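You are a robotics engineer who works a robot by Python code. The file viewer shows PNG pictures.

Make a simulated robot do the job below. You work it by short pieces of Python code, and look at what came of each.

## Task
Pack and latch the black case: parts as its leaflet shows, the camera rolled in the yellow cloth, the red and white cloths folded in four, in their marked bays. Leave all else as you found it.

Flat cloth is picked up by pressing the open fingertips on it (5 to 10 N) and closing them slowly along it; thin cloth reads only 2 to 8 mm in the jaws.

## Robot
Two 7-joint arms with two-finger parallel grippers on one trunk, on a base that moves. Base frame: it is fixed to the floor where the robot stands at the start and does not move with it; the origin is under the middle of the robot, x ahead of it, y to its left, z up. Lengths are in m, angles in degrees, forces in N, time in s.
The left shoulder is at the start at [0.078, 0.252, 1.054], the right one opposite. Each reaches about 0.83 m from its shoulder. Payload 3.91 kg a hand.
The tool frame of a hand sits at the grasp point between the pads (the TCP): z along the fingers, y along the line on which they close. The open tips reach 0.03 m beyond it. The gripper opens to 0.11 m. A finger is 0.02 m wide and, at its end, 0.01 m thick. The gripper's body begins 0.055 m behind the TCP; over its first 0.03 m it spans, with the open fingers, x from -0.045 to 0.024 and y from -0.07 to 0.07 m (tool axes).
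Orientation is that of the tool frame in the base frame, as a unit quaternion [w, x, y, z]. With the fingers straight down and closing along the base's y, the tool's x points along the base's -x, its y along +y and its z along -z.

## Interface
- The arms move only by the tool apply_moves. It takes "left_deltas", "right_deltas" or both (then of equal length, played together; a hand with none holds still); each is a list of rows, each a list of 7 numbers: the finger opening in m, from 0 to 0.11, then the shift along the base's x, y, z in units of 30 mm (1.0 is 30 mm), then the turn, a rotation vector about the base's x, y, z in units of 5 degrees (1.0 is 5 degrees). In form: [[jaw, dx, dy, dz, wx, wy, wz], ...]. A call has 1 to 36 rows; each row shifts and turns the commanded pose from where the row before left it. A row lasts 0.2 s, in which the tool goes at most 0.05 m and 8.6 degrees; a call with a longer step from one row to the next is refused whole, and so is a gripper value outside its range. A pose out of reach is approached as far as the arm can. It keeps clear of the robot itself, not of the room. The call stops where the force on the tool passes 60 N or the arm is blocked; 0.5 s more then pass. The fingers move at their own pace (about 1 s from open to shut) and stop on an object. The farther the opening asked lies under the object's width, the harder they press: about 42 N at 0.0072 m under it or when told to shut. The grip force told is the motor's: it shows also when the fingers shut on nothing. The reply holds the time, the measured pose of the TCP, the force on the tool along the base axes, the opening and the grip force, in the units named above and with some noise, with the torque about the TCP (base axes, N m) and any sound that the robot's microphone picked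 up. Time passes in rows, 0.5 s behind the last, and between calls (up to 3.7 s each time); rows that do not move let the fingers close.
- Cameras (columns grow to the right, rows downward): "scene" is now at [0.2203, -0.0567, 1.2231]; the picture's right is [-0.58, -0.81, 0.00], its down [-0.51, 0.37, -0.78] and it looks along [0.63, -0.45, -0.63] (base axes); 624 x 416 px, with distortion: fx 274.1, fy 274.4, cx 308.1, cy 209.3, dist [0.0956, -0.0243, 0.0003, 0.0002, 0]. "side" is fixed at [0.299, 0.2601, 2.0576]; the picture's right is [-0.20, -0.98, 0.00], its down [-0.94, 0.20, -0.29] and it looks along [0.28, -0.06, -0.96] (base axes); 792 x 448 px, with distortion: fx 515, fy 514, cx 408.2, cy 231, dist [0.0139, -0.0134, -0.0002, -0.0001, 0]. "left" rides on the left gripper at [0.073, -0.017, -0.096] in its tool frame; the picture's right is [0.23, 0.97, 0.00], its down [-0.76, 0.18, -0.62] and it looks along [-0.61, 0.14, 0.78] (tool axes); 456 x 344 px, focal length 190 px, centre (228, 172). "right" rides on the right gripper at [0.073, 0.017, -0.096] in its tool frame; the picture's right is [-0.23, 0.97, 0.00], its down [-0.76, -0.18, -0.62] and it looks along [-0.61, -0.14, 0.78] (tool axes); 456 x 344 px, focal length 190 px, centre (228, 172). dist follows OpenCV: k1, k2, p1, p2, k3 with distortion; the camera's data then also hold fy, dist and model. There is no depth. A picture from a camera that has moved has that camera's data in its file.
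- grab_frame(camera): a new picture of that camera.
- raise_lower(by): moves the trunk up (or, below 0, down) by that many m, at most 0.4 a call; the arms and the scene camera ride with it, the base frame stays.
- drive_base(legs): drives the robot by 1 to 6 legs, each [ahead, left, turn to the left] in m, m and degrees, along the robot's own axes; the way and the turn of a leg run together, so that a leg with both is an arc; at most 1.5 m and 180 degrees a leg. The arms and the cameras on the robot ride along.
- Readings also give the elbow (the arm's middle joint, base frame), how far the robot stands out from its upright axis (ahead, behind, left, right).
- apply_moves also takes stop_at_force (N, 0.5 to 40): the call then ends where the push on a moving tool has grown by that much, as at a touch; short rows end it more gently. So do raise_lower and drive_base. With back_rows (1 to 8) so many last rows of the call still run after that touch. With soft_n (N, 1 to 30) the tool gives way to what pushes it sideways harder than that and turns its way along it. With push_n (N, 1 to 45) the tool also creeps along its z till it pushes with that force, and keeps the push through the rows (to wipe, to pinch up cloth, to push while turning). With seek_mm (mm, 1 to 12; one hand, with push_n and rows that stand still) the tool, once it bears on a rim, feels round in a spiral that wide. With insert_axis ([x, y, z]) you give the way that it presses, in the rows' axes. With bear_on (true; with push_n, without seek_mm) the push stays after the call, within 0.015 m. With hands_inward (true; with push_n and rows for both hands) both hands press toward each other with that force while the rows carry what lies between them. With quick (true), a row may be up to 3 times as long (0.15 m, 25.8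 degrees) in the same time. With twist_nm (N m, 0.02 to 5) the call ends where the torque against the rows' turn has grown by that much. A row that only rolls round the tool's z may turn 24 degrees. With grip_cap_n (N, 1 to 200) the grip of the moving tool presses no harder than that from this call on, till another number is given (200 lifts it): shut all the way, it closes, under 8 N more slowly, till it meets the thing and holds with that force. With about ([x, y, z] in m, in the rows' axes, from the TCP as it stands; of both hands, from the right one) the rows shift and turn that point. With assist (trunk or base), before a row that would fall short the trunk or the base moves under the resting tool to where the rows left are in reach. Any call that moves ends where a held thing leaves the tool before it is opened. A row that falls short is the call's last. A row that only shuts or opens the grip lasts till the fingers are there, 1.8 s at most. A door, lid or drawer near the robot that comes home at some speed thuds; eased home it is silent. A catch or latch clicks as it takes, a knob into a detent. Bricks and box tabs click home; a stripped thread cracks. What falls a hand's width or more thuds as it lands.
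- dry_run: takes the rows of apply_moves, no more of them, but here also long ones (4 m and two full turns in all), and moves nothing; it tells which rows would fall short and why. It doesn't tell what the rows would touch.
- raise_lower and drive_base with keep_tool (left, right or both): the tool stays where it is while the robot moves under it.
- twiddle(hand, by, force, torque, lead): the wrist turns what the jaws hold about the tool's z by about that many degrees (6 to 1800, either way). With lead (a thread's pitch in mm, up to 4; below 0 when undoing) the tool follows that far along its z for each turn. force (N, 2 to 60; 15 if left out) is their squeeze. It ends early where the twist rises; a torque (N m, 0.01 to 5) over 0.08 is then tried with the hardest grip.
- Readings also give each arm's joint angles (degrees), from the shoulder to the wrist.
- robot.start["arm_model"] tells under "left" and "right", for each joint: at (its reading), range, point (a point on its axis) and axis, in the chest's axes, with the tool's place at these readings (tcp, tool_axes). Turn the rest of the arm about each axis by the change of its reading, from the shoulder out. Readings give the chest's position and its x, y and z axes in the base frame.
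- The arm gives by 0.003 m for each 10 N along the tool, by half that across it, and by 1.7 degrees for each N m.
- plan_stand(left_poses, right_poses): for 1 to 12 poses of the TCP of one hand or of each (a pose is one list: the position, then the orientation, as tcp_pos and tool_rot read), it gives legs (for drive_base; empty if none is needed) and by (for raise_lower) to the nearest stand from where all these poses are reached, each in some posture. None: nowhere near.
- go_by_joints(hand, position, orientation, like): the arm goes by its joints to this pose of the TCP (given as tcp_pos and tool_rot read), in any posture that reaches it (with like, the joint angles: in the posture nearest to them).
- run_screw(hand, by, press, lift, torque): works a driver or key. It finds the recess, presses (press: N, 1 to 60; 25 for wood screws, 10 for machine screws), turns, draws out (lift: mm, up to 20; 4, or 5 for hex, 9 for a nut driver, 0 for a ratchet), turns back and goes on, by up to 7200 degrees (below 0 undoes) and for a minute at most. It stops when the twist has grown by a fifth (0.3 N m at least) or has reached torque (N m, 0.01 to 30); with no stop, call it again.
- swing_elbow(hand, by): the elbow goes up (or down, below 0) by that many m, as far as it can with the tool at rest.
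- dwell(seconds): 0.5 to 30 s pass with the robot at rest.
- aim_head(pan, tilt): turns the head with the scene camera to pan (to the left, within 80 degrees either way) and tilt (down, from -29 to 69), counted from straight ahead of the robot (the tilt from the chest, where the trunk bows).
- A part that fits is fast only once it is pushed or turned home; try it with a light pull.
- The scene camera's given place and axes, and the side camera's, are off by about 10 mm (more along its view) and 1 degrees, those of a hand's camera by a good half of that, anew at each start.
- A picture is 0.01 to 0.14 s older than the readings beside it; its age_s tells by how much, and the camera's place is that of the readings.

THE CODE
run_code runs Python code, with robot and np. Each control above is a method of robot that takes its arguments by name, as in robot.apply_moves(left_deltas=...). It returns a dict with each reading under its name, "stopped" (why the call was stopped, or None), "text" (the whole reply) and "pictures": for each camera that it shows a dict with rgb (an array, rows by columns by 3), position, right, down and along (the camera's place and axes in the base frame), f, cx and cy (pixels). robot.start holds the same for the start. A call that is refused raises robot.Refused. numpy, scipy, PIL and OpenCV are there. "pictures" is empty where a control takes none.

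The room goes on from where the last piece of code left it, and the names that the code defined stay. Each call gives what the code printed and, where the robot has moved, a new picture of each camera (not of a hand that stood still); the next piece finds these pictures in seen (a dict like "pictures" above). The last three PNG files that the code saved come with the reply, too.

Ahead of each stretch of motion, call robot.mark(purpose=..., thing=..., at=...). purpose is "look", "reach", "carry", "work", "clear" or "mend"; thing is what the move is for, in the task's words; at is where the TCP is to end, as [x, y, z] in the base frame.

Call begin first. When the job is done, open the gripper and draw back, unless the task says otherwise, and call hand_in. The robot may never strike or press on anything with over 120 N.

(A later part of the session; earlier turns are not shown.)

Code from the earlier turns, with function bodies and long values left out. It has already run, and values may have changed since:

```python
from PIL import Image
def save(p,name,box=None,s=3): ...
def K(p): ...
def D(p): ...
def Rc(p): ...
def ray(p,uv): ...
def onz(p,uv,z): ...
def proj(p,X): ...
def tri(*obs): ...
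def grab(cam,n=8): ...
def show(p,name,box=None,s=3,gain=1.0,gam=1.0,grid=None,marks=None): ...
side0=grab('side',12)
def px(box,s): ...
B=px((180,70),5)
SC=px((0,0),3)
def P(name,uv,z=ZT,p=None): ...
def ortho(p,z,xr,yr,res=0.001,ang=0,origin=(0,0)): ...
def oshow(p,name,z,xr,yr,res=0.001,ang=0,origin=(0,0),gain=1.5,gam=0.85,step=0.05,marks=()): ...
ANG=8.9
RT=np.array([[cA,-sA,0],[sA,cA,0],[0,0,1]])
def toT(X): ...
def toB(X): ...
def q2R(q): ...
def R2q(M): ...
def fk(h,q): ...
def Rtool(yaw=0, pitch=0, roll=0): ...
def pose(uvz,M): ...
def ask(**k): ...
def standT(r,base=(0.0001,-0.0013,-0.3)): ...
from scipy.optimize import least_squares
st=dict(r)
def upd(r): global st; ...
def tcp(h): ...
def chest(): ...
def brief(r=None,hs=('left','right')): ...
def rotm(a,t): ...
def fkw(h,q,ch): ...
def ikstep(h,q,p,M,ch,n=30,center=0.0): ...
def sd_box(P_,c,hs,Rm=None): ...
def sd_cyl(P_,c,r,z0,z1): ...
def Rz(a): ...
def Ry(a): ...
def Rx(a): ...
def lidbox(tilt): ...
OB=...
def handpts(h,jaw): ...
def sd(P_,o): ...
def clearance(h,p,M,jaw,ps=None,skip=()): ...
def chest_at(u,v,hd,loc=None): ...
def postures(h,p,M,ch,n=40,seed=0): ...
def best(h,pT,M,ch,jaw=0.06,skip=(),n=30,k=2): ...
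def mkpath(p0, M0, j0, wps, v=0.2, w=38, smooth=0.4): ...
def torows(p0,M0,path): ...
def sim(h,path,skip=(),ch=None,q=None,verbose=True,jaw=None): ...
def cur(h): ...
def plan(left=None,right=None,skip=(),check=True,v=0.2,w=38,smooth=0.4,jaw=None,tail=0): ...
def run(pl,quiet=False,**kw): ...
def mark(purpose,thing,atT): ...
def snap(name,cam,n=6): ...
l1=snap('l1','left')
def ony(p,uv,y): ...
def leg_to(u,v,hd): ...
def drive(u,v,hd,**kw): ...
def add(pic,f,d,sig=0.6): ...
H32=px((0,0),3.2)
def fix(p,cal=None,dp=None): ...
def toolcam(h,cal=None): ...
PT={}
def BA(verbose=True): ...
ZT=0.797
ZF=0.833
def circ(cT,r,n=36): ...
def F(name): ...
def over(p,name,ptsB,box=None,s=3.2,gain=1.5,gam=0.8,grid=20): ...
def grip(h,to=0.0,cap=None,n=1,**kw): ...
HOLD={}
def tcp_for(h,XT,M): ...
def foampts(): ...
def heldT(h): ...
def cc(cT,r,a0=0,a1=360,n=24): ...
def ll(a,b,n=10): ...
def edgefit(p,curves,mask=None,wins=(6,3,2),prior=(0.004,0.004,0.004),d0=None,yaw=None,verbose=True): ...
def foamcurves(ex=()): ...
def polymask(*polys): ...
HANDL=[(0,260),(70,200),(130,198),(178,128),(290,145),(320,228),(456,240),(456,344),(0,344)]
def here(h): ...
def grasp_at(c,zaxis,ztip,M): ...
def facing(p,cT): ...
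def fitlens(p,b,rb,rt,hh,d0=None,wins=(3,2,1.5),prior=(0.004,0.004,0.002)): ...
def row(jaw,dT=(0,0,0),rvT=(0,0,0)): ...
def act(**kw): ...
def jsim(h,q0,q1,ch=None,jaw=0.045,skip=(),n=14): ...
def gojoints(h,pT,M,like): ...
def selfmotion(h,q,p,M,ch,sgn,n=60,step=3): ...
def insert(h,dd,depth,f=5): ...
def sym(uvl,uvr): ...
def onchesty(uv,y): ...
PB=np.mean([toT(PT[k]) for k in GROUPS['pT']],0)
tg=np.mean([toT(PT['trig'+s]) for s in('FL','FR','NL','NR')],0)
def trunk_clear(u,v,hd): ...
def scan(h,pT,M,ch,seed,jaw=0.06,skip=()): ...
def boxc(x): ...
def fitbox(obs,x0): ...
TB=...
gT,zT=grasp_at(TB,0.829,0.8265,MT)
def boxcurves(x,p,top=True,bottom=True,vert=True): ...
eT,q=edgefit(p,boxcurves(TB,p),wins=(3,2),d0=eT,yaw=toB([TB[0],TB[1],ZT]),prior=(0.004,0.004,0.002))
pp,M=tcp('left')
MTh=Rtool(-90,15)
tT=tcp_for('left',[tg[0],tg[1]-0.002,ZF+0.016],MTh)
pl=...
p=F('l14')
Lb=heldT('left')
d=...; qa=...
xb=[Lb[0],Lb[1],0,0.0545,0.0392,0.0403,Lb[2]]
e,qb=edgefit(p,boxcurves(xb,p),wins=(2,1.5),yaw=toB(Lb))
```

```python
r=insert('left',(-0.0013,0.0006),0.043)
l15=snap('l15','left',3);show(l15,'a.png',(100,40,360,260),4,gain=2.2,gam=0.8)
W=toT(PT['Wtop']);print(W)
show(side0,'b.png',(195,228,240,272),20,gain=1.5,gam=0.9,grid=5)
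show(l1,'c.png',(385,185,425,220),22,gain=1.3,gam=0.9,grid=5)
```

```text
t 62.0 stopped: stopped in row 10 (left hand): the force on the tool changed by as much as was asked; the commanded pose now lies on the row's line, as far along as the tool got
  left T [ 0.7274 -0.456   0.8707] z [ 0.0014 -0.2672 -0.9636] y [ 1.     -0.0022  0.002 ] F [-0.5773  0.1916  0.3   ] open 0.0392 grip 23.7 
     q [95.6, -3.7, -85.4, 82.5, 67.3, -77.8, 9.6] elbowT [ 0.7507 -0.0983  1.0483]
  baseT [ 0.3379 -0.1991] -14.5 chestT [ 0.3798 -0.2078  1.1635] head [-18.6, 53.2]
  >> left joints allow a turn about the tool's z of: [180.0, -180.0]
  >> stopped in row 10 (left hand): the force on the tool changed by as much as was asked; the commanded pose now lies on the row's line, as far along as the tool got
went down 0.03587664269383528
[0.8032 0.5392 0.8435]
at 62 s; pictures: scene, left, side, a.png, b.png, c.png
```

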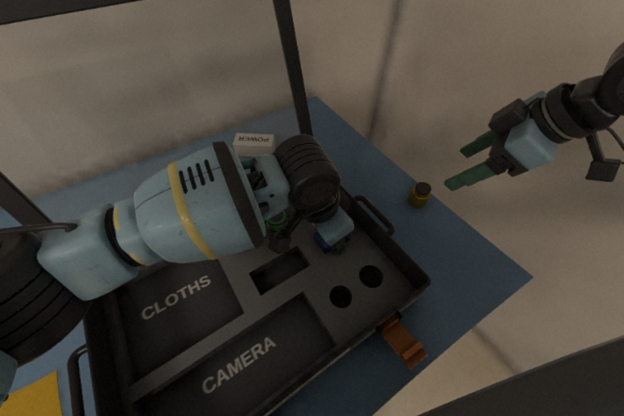

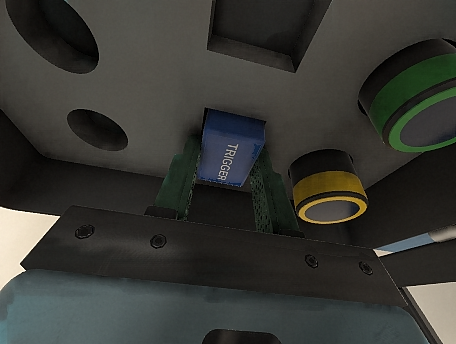

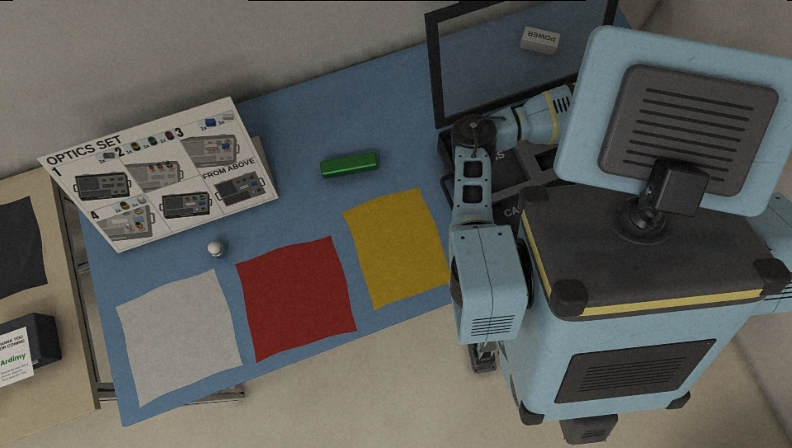

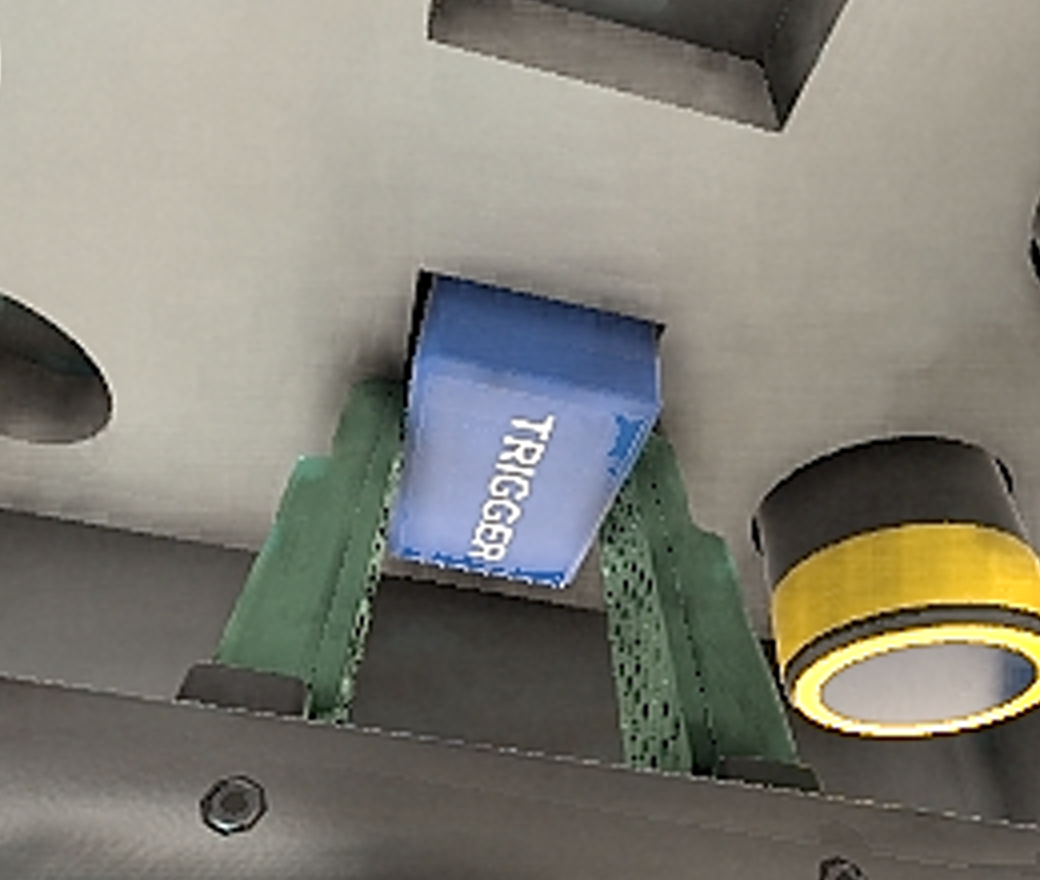

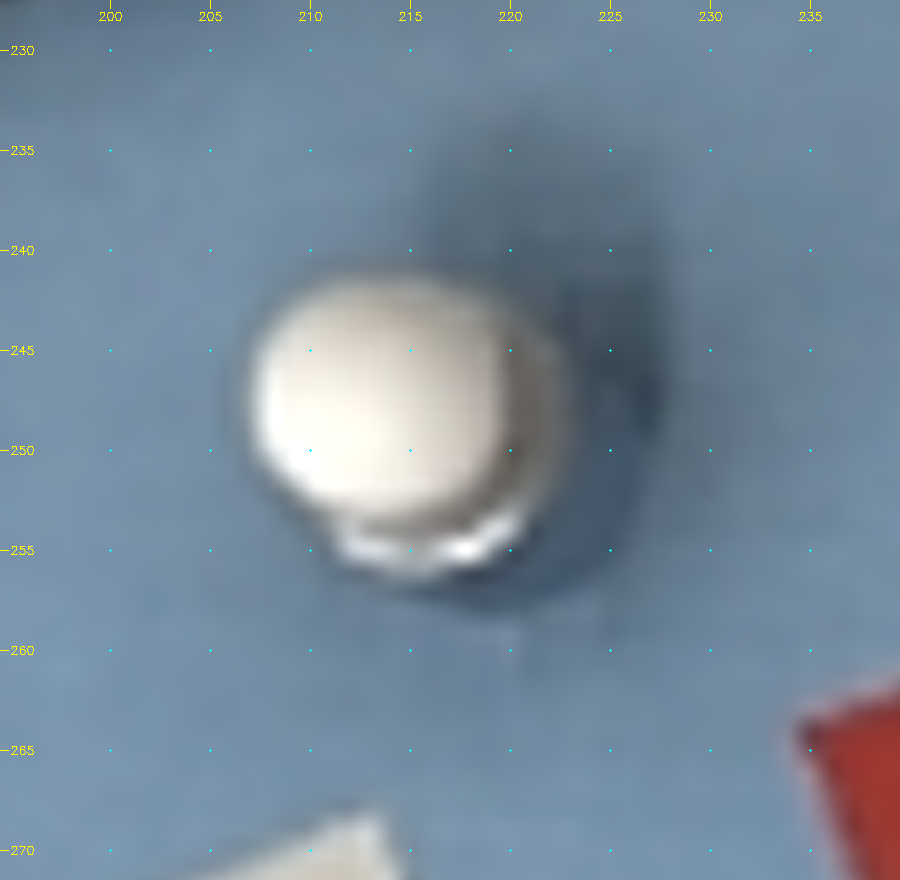

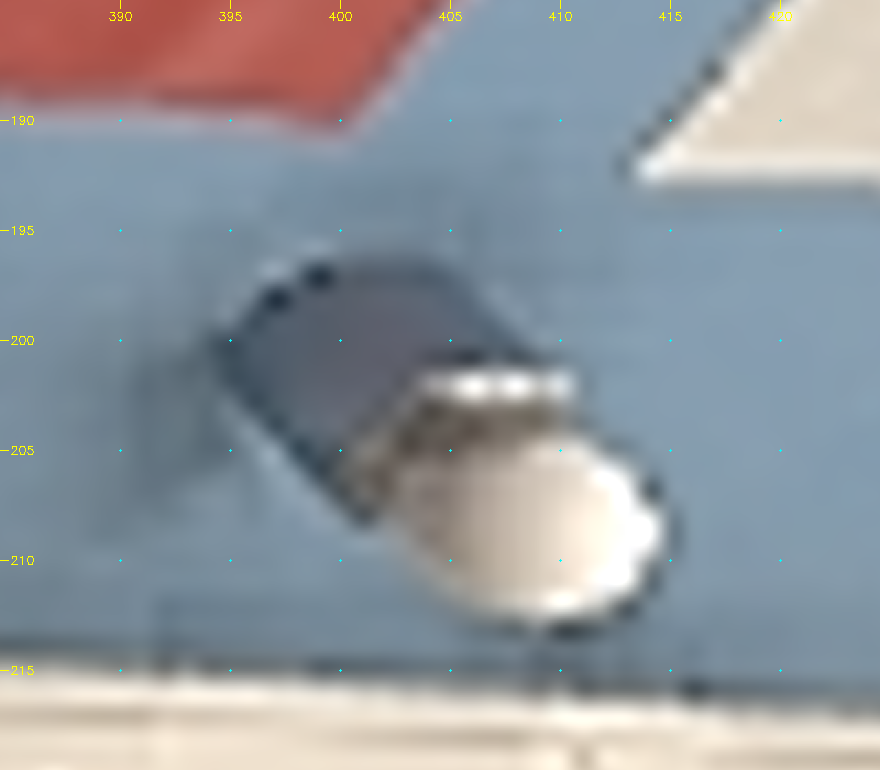

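```python
mark('clear','TRIGGER box',here('left')+[0,0,0.06])
grip('left',0.051)
OB['Tin']=('b',[tg[0],tg[1],0.831],[0.02,0.027,0.02],None)
# leaflet as a sloping board
OB['W']=('c',W[:2],0.018,ZT,0.846)
MW=Rtool(42,20);gW,zW=grasp_at(W,0.832,0.828,MW);print(gW)
pl=plan(left=[(here('left')+[0,0.003,0.05],None,0.051,0.12),([0.76,-0.25,0.955],Rtool(-70,17),0.055),([0.81,0.0,0.955],Rtool(-35,20),0.06),([0.79,0.3,0.95],Rtool(15,20),0.062),(gW-0.07*zW,MW,0.062),(gW,MW,0.062,0.1)],skip=('W','Tin'),w=40)
```

```text
t 62.5 stopped: None
  left T [ 0.7275 -0.456   0.8706] z [ 0.0014 -0.2672 -0.9636] y [ 1.     -0.0022  0.002 ] F [-0.1143 -0.0833  0.3   ] open 0.0512 grip 0.1 
     q [95.6, -3.7, -85.4, 82.5, 67.3, -77.8, 9.7] elbowT [ 0.7511 -0.0974  1.0481]
  baseT [ 0.338 -0.199] -14.5 chestT [ 0.3799 -0.2078  1.1635] head [-18.6, 53.2]
  >> left joints allow a turn about the tool's z of: [180.0, -180.0]
[0.7967 0.5333 0.8562]
left rows 33 ikerr 0.0000 margin 7 q [ 90. 103. -97.  72.  97. -44.  27.] elbow [0.5  0.36 1.17] 
   clear [(0.013, 'foam', 'finger', 0), (0.021, 'Yin', 'finger', 0), (0.026, 'leaf', 'hand', 32), (0.029, 'table', 'finger', 32), (0.04, 'wL', 'finger', 13)]
dry: every row is in reach
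at 63 s; pictures: scene, left, side
```

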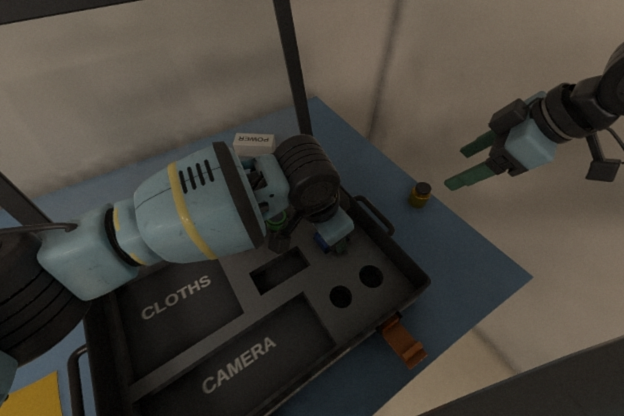

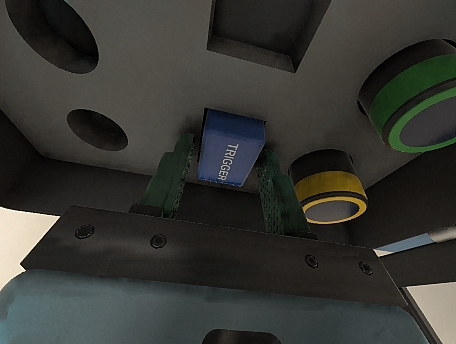

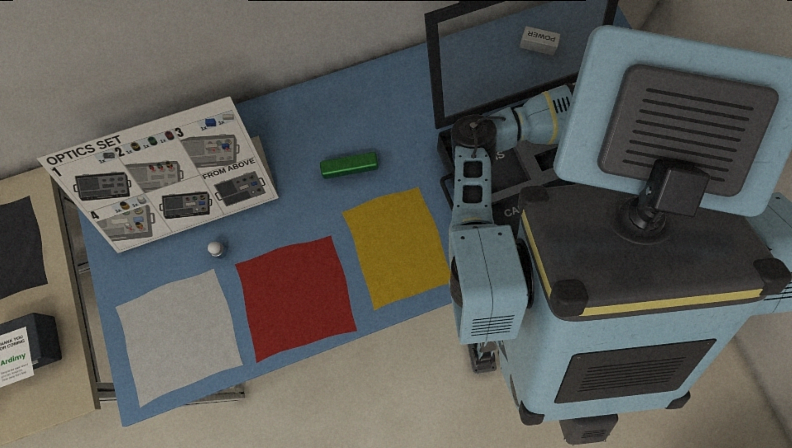

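```python
mark('reach','white-capped bottle',gW)
r=run(pl)
l16=snap('l16','left');p=F('l16')
bW=np.array([W[0],W[1],ZT])
over(p,'a.png',np.vstack([circ(bW,0.017),circ(bW+[0,0,0.047],0.014)]),(160,70,300,210),7,gain=1.4,grid=10)
im=Image.fromarray(np.clip(p['rgb']*1.3,0,255).astype(np.uint8)).rotate(180).resize((456*3,344*3),Image.BICUBIC);im.save('b.png')
```

```text
t 69.5 stopped: None
  left T [0.7959 0.5337 0.8557] z [ 0.2482  0.2237 -0.9425] y [-0.6684  0.7438  0.0005] F [ 0.2809 -0.1452 -0.1   ] open 0.0602 grip 0.0 
     q [85.8, 103.1, -94.7, 71.3, 99.0, -43.1, 25.8] elbowT [0.506  0.3622 1.175 ]
  baseT [ 0.3379 -0.1991] -14.5 chestT [ 0.3801 -0.2081  1.1624] head [-18.6, 53.2]
  >> left joints allow a turn about the tool's z of: [200.0, -140.0]
at 70 s; pictures: scene, left, side, a.png, b.png
```

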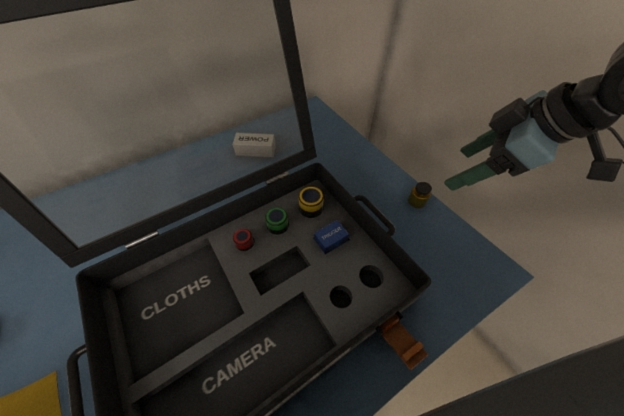

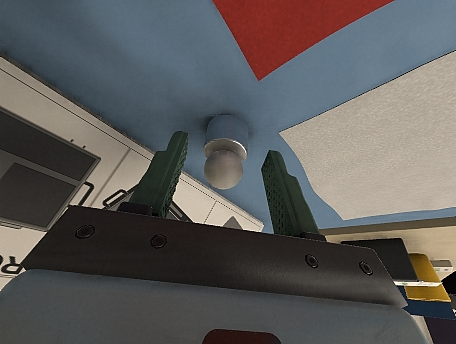

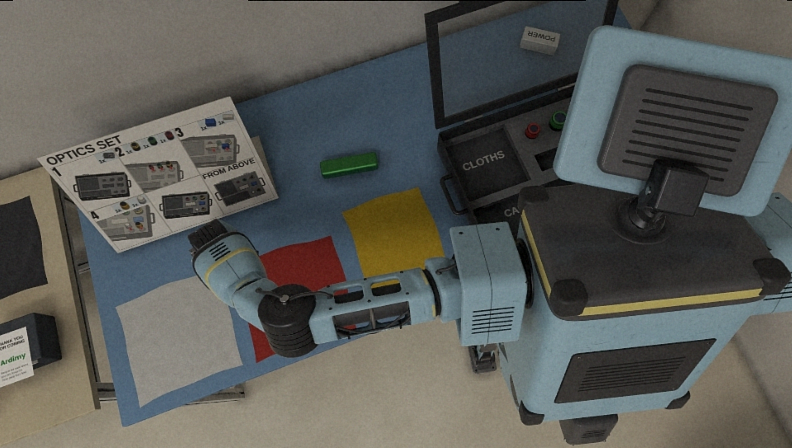

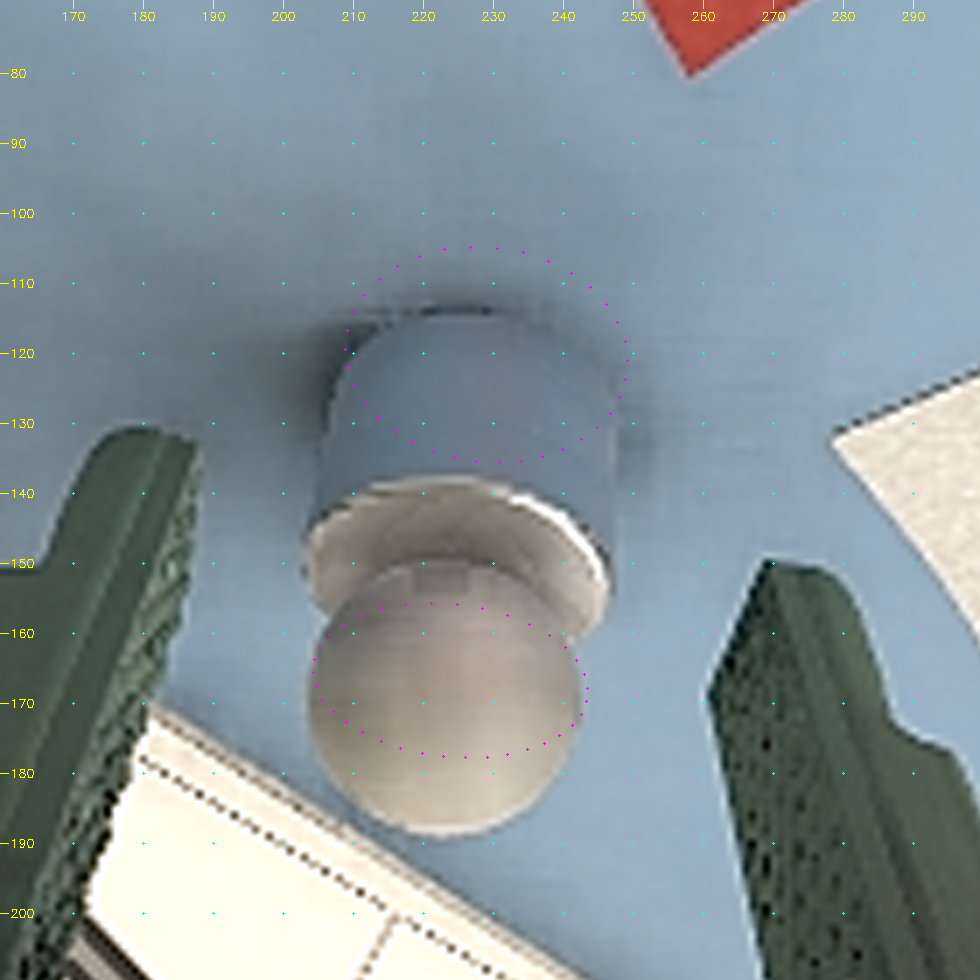

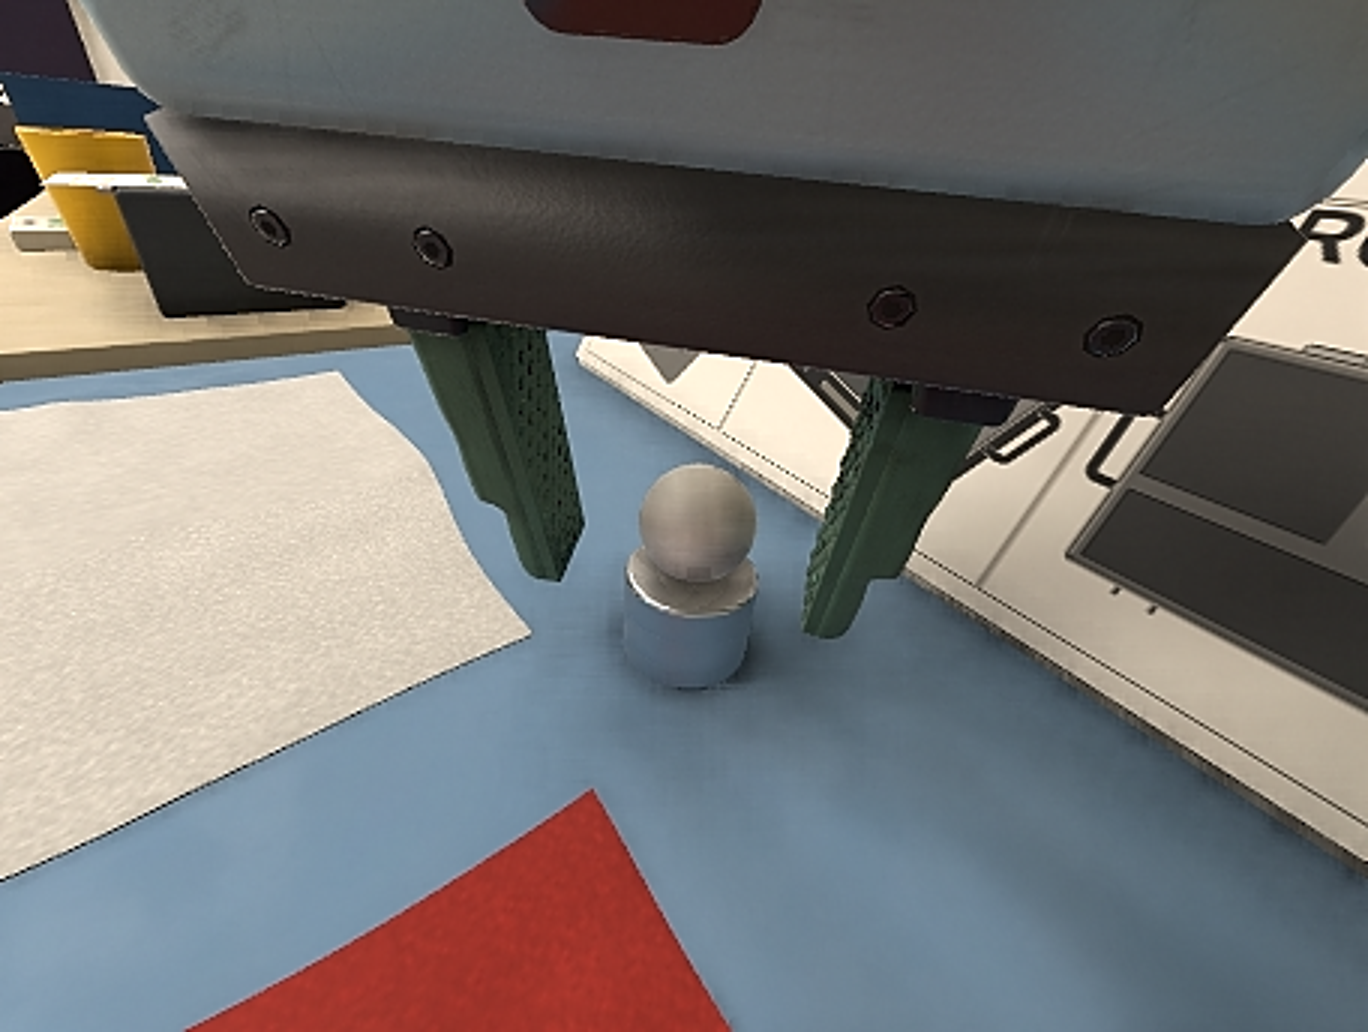

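```python
p=F('l16');f7=px((160,70),7)
s=least_squares(lambda d:np.r_[proj(p,PT['rcFL']+toB(d))[0]-f7(690,78),proj(p,PT['wcFR']+toB(d))[0]-f7(832,442),d*[200,200,400]],np.zeros(3));print('cloth corner offsets',s.x,s.fun[:4].round(1));dl=s.x
bot=[(330,385),(365,335),(455,308),(545,325),(600,370)];top=[(303,565),(330,510),(440,477),(540,498),(590,540),(612,595),(325,610),(590,630)]
sph=[(306,700),(345,598),(440,558),(540,595),(584,700),(545,798),(445,839),(345,798)]
def res(x):
    u,v,rb,hb,rs,hs=x;z0=ZT+dl[2];o=[]
    for q in bot:o.append(np.linalg.norm(toT(onz(p,f7(*q),z0))[:2]-[u,v])-rb+0.0005)
    for q in top:o.append(np.linalg.norm(toT(onz(p,f7(*q),z0+hb))[:2]-[u,v])-rb)
    for q in sph:
        oo,dd=ray(p,f7(*q));c=toB([u,v,z0+hs])-oo;o.append(np.linalg.norm(c-dd*(c@dd))-rs)
    return np.array(o)*1000
s=least_squares(res,[W[0],W[1],0.017,0.024,0.0145,0.04],x_scale=0.001);print(s.x,s.fun.round(1));BU=s.x
pp,M=tcp('left');print('ball in tool',M.T@(toB([BU[0],BU[1],ZT+dl[2]+BU[5]])-pp))
print(tri((F('side0'),B(172,891)),(p,f7(445,698)))[0]@RT)
```

```text
cloth corner offsets [0.0034 0.0053 0.0016] [-0.2  0.1  0.2 -0.4]
[0.8084 0.5443 0.0177 0.0264 0.0151 0.0423] [ 1.1  0.5 -0.2 -0.1  0.1 -0.1 -0.2 -0.2  0.  -0.5  0.2 -0.5 -0.2 -0.4 -0.1 -0.   0.2  0.1  0.3  0.  -0.1]
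ball in tool [-0.0105 -0.0005  0.0195]
[0.8013 0.5372 0.8471]
at 70 s; pictures: none, as the robot has not moved
```

```python
pp,M=tcp('left');dsh=toT(M@np.array([-0.0105,-0.0005,-0.0025]));print(dsh)
mark('reach','bulb',here('left')+dsh)
r=act(left_deltas=[row(0.056,dsh/2),row(0.052,dsh/2),row(0)],grip_cap_n=8)
l17=snap('l17','left');p=F('l17')
bW=np.array([BU[0],BU[1],ZT+dl[2]])
def fitbulb(p,b,wins=(3,2,1.5),d0=None):
    a=facing(p,b);c=toB(np.array(b)+[0,0,BU[5]]);n=np.array(p['position'])-c;D_=np.linalg.norm(n);n/=D_;e1=np.cross(n,[0,0,1]);e1/=np.linalg.norm(e1);e2=np.cross(n,e1)
    t=np.linspace(0,2*np.pi,30,endpoint=False)[:,None];rs=BU[4];sp=(c+n*rs*rs/D_+rs*np.sqrt(1-(rs/D_)**2)*(np.cos(t)*e1+np.sin(t)*e2),-np.sin(t)*e1+np.cos(t)*e2)
    return edgefit(p,[cc(b,BU[2]-0.0004,a-60,a+60,14),cc(np.array(b)+[0,0,BU[3]],BU[2],a-70,a+70,14),sp],wins=wins,d0=d0,prior=(0.003,0.003,0.002))
e,q=fitbulb(p,bW);over(p,'a.png',q,(160,70,300,210),7,gain=1.4,grid=10)
pp,M=tcp('left');HOLD['left']=M.T@(toB(bW+e[:3])-pp);print(HOLD['left'],M.T@(toB(bW+e[:3]+[0,0,BU[5]])-pp))
```

```text
[0.0071 0.0057 0.0059]
t 72.2 stopped: None
  left T [0.8034 0.5389 0.8621] z [ 0.25    0.2242 -0.9419] y [-0.6683  0.7439 -0.0003] F [-0.1666  0.2285 -0.2   ] open 0.0293 grip 8.6 
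     q [86.2, 102.0, -93.5, 68.9, 99.6, -44.8, 24.3] elbowT [0.5109 0.361  1.1721]
  baseT [ 0.3379 -0.199 ] -14.5 chestT [ 0.3801 -0.208   1.1624] head [-18.6, 53.2]
  >> left joints allow a turn about the tool's z of: [190.0, -140.0]
edgefit d(mm) [ 1.7  2.  -1.9] yaw 0.0 n 52 med err 0.24 sd [ 0.3  0.3  0.4 10. ]
[0.0127 0.0012 0.0649] [-0.0015  0.0012  0.0251]
at 72 s; pictures: scene, left, side, a.png
```

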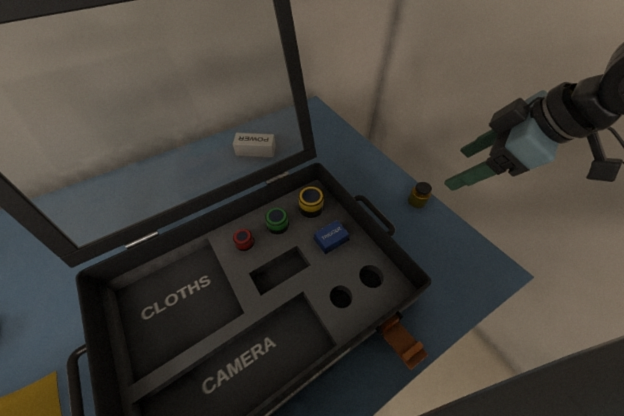

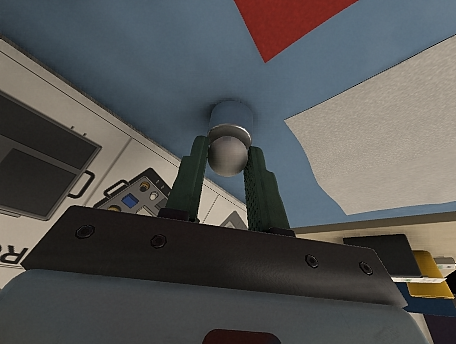

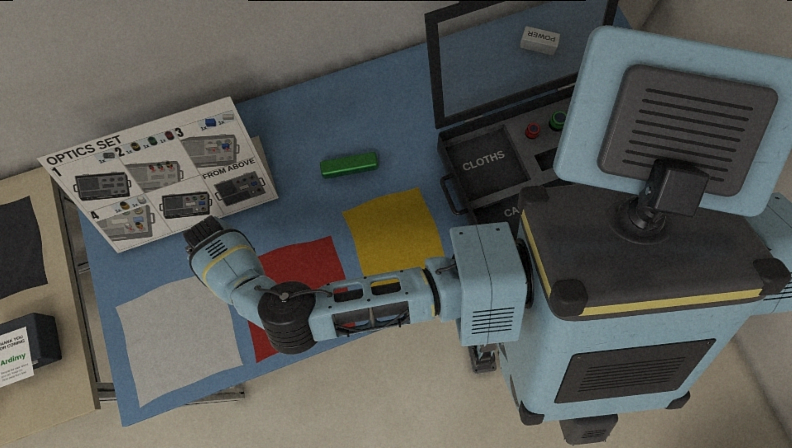

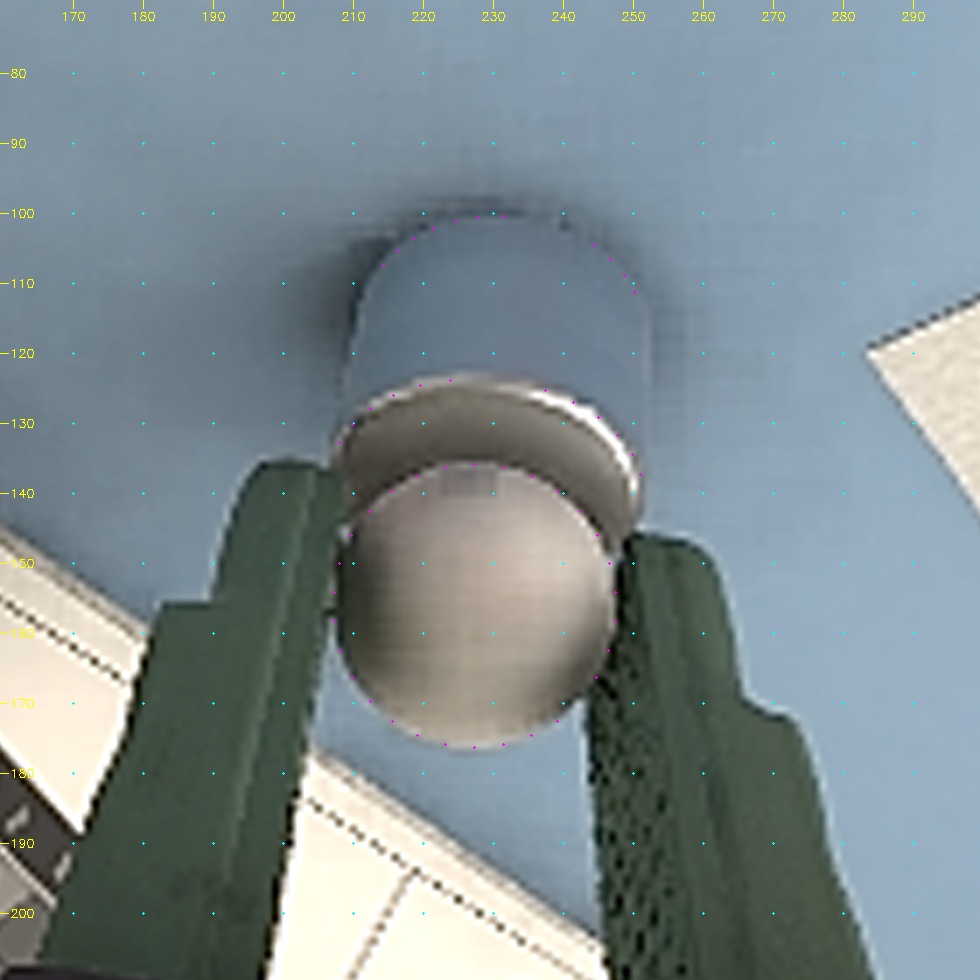

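```python
camL=np.array(toolcam('left')['position']);HOLD['left']=camL+0.977*(HOLD['left']-camL);BU[2:]*=0.977;print(HOLD['left'])
OB.pop('W')
def baseT():
    b=st['robot x, y, heading'];x=toT([b[0],b[1],0]);return x[0],x[1],b[2]-ANG
def ride(pT,M,s0,s1):
    d=Rz(s1[2]-s0[2]);q=d@(np.array(pT)-[s0[0],s0[1],0])+[s1[0],s1[1],0];return q,d@M
def simdrive(s1,qs,s0=None,n=9,jaw=0.06):
    s0=s0 or baseT();t=s1[2]-s0[2];d=np.array(s1[:2])-s0[:2];al=(Rz(-(s0[2]+t/2))[:2,:2]@d)/np.sinc(np.radians(t)/2/np.pi);w={}
    for s in np.linspace(0,1,n):
        xy=np.array(s0[:2])+Rz(s0[2]+t*s/2)[:2,:2]@al*s*np.sinc(np.radians(t*s)/2/np.pi);hd=s0[2]+t*s;ch=chest_at(*xy,hd)
        c=trunk_clear(*xy,hd);w['trunk']=min(w.get('trunk',(9,)),c+(round(s,2),))
        for h,q in qs.items():
            p,M,ps,_=fkw(h,q,ch);c=clearance(h,p,M,jaw,ps)[0];w[h]=min(w.get(h,(9,)),c+(round(s,2),))
    print('drive',w)
SP=(0.365,-0.46,24)
s0=baseT();pw_L,Mw_L=ride([0.41,0.25,0.985],Rtool(-15,20),(0,0,0),s0);print(pw_L)
plL=plan(left=[(here('left')+[-0.005,0,0.06],None,0,0.12),([0.79,0.3,0.975],Rtool(10,20),0),(pw_L,Mw_L,0)],jaw=0.03)
qL=sim('left',plL[1]['left'],verbose=False)
simdrive(SP,{'left':qL,'right':st['right_joint angles']})
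chP=chest_at(*SP);pr,Mr=ride(here('right'),cur('right')[1],s0,SP);print(pr)
MP=Rtool(70,28);gP,zP=grasp_at(PB,0.8285,0.8275,MP);print(gP)
path=mkpath(toB(pr),Mr,0.08,[([1.0,-0.60,0.95],MP,0.08),(gP+[0,-0.01,0.045],MP,0.08),(gP,MP,0.08,0.1)])
q=sim('right',path,skip=('pow',),ch=chP,q=st['right_joint angles'])
```

```text
[0.0141 0.0008 0.0613]
[ 0.7974 -0.0596  0.985 ]
left rows 20 ikerr 0.0000 margin 3 q [ 91.  64. -61. 138.  72. -91.  54.] elbow [0.69 0.27 1.1 ] 
   clear [(0.02, 'leaf', 'hand', 0), (0.04, 'table', 'finger', 0), (0.07, 'wL', 'finger', 18), (0.077, 'lid', 'finger', 19), (0.082, 'leaf', 'finger', 8)]
dry: every row is in reach
drive {'trunk': (0.033, 'table', np.float64(1.0)), 'left': (0.072, 'wL', 'finger', np.float64(0.12)), 'right': (0.034, 'wallR', 'upper', np.float64(1.0))}
[ 0.9165 -0.6359  0.975 ]
[ 1.0709 -0.479   0.854 ]
right rows 11 ikerr 0.0000 margin 23 q [ 84.  45. -62.  75.  80. -63. -25.] elbow [ 0.81 -0.77  1.04] 
   clear [(0.015, 'lid', 'hand', 4), (0.027, 'table', 'finger', 10), (0.029, 'lid', 'fore', 7), (0.038, 'wallR', 'upper', 0), (0.052, 'lid', 'finger', 1)]
at 72 s; pictures: scene, side
```

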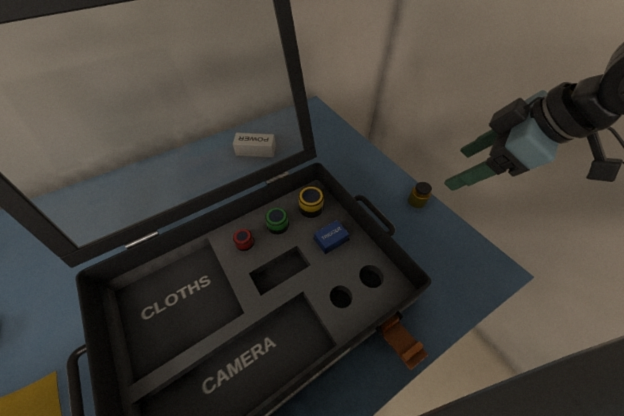

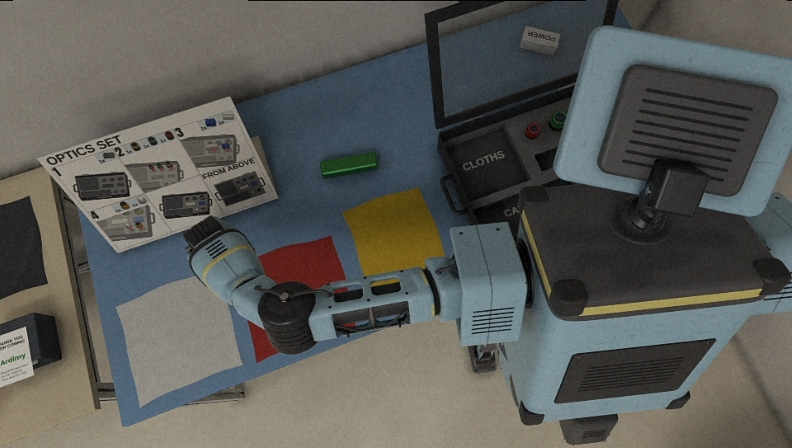

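```python
for uv in[(410,0),(560,230),(735,497)]:print(toT(onz(F('r3'),H32(*uv),0)))
for uv in[(1195,825),(1295,925)]:print(toT(onz(F('sc4'),px((0,0),2.5)(*uv),0)))
for uv in[(1205,575),(1400,790),(1550,945)]:print(toT(onz(F('sc3'),SC(*uv),0)))
for SP in[(0.365,-0.41,24),(0.36,-0.40,28)]:
  simdrive(SP,{'left':qL,'right':st['right_joint angles']})
  chP=chest_at(*SP);pr,Mr=ride(here('right'),cur('right')[1],s0,SP);print(SP,pr)
  for yaw,th in((70,28),(74,30)):
    MP=Rtool(yaw,th);gP,zP=grasp_at(PB,0.8285,0.8275,MP)
    path=mkpath(toB(pr),Mr,0.08,[([0.98,-0.635,0.95],Rtool(66,th),0.08),([1.055,-0.575,0.915],MP,0.08),(gP+[-0.002,-0.012,0.035],MP,0.08),(gP,MP,0.08,0.1)])
    q=sim('right',path,skip=('pow',),ch=chP,q=st['right_joint angles'])
```

```text
[ 0.1709 -1.0337  0.    ]
[ 0.5357 -1.0299  0.    ]
[ 1.213 -1.021 -0.   ]
[ 0.39   -1.0445  0.    ]
[ 0.22   -1.0484  0.    ]
[ 0.8954 -1.0481  0.    ]
[ 0.3805 -1.0333  0.    ]
[ 0.1098 -1.0346  0.    ]
drive {'trunk': (0.033, 'table', np.float64(1.0)), 'left': (0.072, 'wL', 'finger', np.float64(0.12)), 'right': (0.019, 'lid', 'finger', np.float64(1.0))}
(0.365, -0.41, 24) [ 0.9165 -0.5859  0.975 ]
right rows 11 ikerr 0.0000 margin 23 q [ 83.  52. -62.  77.  84. -62. -29.] elbow [ 0.8  -0.76  1.05] 
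   clear [(0.021, 'lid', 'finger', 0), (0.027, 'lid', 'fore', 8), (0.027, 'table', 'finger', 10), (0.038, 'lid', 'hand', 6), (0.067, 'wB', 'finger', 0)]
right rows 11 ikerr 0.0000 margin 23 q [ 82.  52. -61.  75.  88. -62. -36.] elbow [ 0.8  -0.76  1.04] 
   clear [(0.021, 'lid', 'finger', 0), (0.027, 'table', 'finger', 10), (0.036, 'lid', 'fore', 8), (0.04, 'lid', 'hand', 6), (0.067, 'wB', 'finger', 0)]
drive {'trunk': (0.03, 'table', np.float64(1.0)), 'left': (0.072, 'wL', 'finger', np.float64(0.12)), 'right': (-0.003, 'lid', 'hand', np.float64(1.0))}
(0.36, -0.4, 28) [ 0.9225 -0.537   0.975 ]
right rows 12 ikerr 0.0000 margin 22 q [ 80.  60. -61.  80.  87. -60. -29.] elbow [ 0.8  -0.76  1.06] 
   clear [(-0.003, 'lid', 'finger', 1), (0.027, 'lid', 'fore', 9), (0.027, 'table', 'finger', 11), (0.039, 'lid', 'hand', 7), (0.058, 'wB', 'finger', 1)]
right rows 12 ikerr 0.0000 margin 22 q [ 80.  60. -61.  79.  91. -59. -36.] elbow [ 0.8  -0.76  1.06] 
   clear [(-0.003, 'lid', 'finger', 1), (0.027, 'table', 'finger', 11), (0.036, 'lid', 'fore', 9), (0.04, 'lid', 'hand', 7), (0.058, 'wB', 'finger', 1)]
at 72 s; pictures: none, as the robot has not moved
```

```python
OB['wallR']=('b',[0,-1.53,1],[3,0.5,2],None)
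MP=Rtool(74,30);gP,zP=grasp_at(PB,0.8285,0.8275,MP)
for SP in[(0.385,-0.35,12),(0.38,-0.37,16),(0.385,-0.38,10)]:
  print(SP);simdrive(SP,{'left':qL,'right':st['right_joint angles']})
  chP=chest_at(*SP);pr,Mr=ride(here('right'),cur('right')[1],s0,SP);print(pr)
  path=mkpath(toB(pr),Mr,0.08,[([0.90,-0.66,0.96],Rtool(58,30),0.08),([0.99,-0.64,0.945],Rtool(68,30),0.08),([1.06,-0.575,0.915],MP,0.08),(gP+[-0.002,-0.012,0.035],MP,0.08),(gP,MP,0.08,0.1)])
  q=sim('right',path,skip=('pow',),ch=chP,q=st['right_joint angles'])
```

```text
(0.385, -0.35, 12)
drive {'trunk': (0.042, 'table', np.float64(1.0)), 'left': (0.072, 'wL', 'finger', np.float64(0.12)), 'right': (0.068, 'wallR', 'upper', np.float64(1.0))}
[ 0.8879 -0.6368  0.975 ]
right rows 12 ikerr 0.0000 margin 23 q [ 86.  40. -62.  67.  87. -66. -44.] elbow [ 0.78 -0.72  1.04] 
   clear [(0.026, 'lid', 'fore', 11), (0.027, 'table', 'finger', 11), (0.042, 'lid', 'hand', 7), (0.068, 'wallR', 'upper', 0), (0.072, 'lid', 'finger', 0)]
(0.38, -0.37, 16)
drive {'trunk': (0.037, 'table', np.float64(1.0)), 'left': (0.072, 'wL', 'finger', np.float64(0.12)), 'right': (0.053, 'lid', 'finger', np.float64(1.0))}
[ 0.9017 -0.621   0.975 ]
right rows 13 ikerr 0.0000 margin 22 q [ 85.  44. -62.  71.  87. -65. -41.] elbow [ 0.79 -0.74  1.04] 
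   clear [(0.027, 'table', 'finger', 12), (0.031, 'lid', 'fore', 11), (0.043, 'lid', 'hand', 8), (0.058, 'lid', 'finger', 0), (0.06, 'wallR', 'upper', 1)]
(0.385, -0.38, 10)
drive {'trunk': (0.047, 'table', np.float64(1.0)), 'left': (0.073, 'wL', 'finger', np.float64(0.0)), 'right': (0.031, 'wallR', 'upper', np.float64(1.0))}
[ 0.8776 -0.6841  0.975 ]
right rows 13 ikerr 0.0000 margin 22 q [ 88.  33. -63.  63.  85. -67. -43.] elbow [ 0.78 -0.73  1.03] 
   clear [(0.027, 'table', 'finger', 12), (0.028, 'lid', 'fore', 12), (0.033, 'wallR', 'upper', 0), (0.043, 'lid', 'hand', 8), (0.076, 'lid', 'finger', 3)]
at 72 s; pictures: none, as the robot has not moved
```

```python
mark('carry','bulb',pw_L)
r=run(plL)
l18=snap('l18','left',3);show(l18,'b.png',(160,70,300,210),4,gain=1.6)
SP=(0.38,-0.37,16)
simdrive(SP,{'left':st['left_joint angles'],'right':st['right_joint angles']})
if st['left_opening']>0.027:
    mark('reach','POWER box',gP)
    r=drive(*SP)
    r8=snap('r8','right');sc7=snap('sc7','scene');show(sc7,'a.png',None,2.4,gain=2,gam=0.8)
```

```text
t 76.6 stopped: None
  left T [ 0.7975 -0.0598  0.9854] z [ 0.301  -0.1711 -0.9381] y [ 0.4907  0.8713 -0.0015] F [ 0.1143  0.0833 -2.3   ] open 0.0293 grip 8.6 
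     q [94.5, 65.2, -65.1, 138.3, 72.1, -88.8, 55.2] elbowT [0.6883 0.2717 1.109 ]
  baseT [ 0.3379 -0.1991] -14.5 chestT [ 0.3801 -0.208   1.1633] head [-18.6, 53.2]
  >> left joints allow a turn about the tool's z of: [230.0, -120.0]
drive {'trunk': (0.037, 'table', np.float64(1.0)), 'left': (0.071, 'wL', 'finger', np.float64(0.12)), 'right': (0.052, 'lid', 'finger', np.float64(1.0))}
leg [0.0404, -0.1735, 30.5]
t 78.8 stopped: None
  left T [ 0.7055 -0.0168  0.9852] z [ 0.3474  0.004  -0.9377] y [-0.019   0.9998 -0.0028] F [-0.0833  0.1143 -2.2   ] open 0.0293 grip 8.3 
     q [94.5, 65.4, -65.1, 138.3, 72.2, -88.7, 55.1] elbowT [0.4435 0.2141 1.1089]
  right T [ 0.9014 -0.6217  0.9756] z [ 0.2678  0.3862 -0.8827] y [-0.8201  0.5722  0.0016] F [ 0.0988 -0.0155  0.    ] open 0.0794 grip 0.0 
     q [79.6, 89.9, -56.7, 123.0, 92.2, -60.4, -7.2] elbowT [ 0.6264 -0.9067  1.1528]
  baseT [ 0.3835 -0.3665] 15.7 chestT [ 0.4207 -0.356   1.1632] head [-18.6, 53.2]
at 79 s; pictures: scene, right, left, side, b.png, a.png
```

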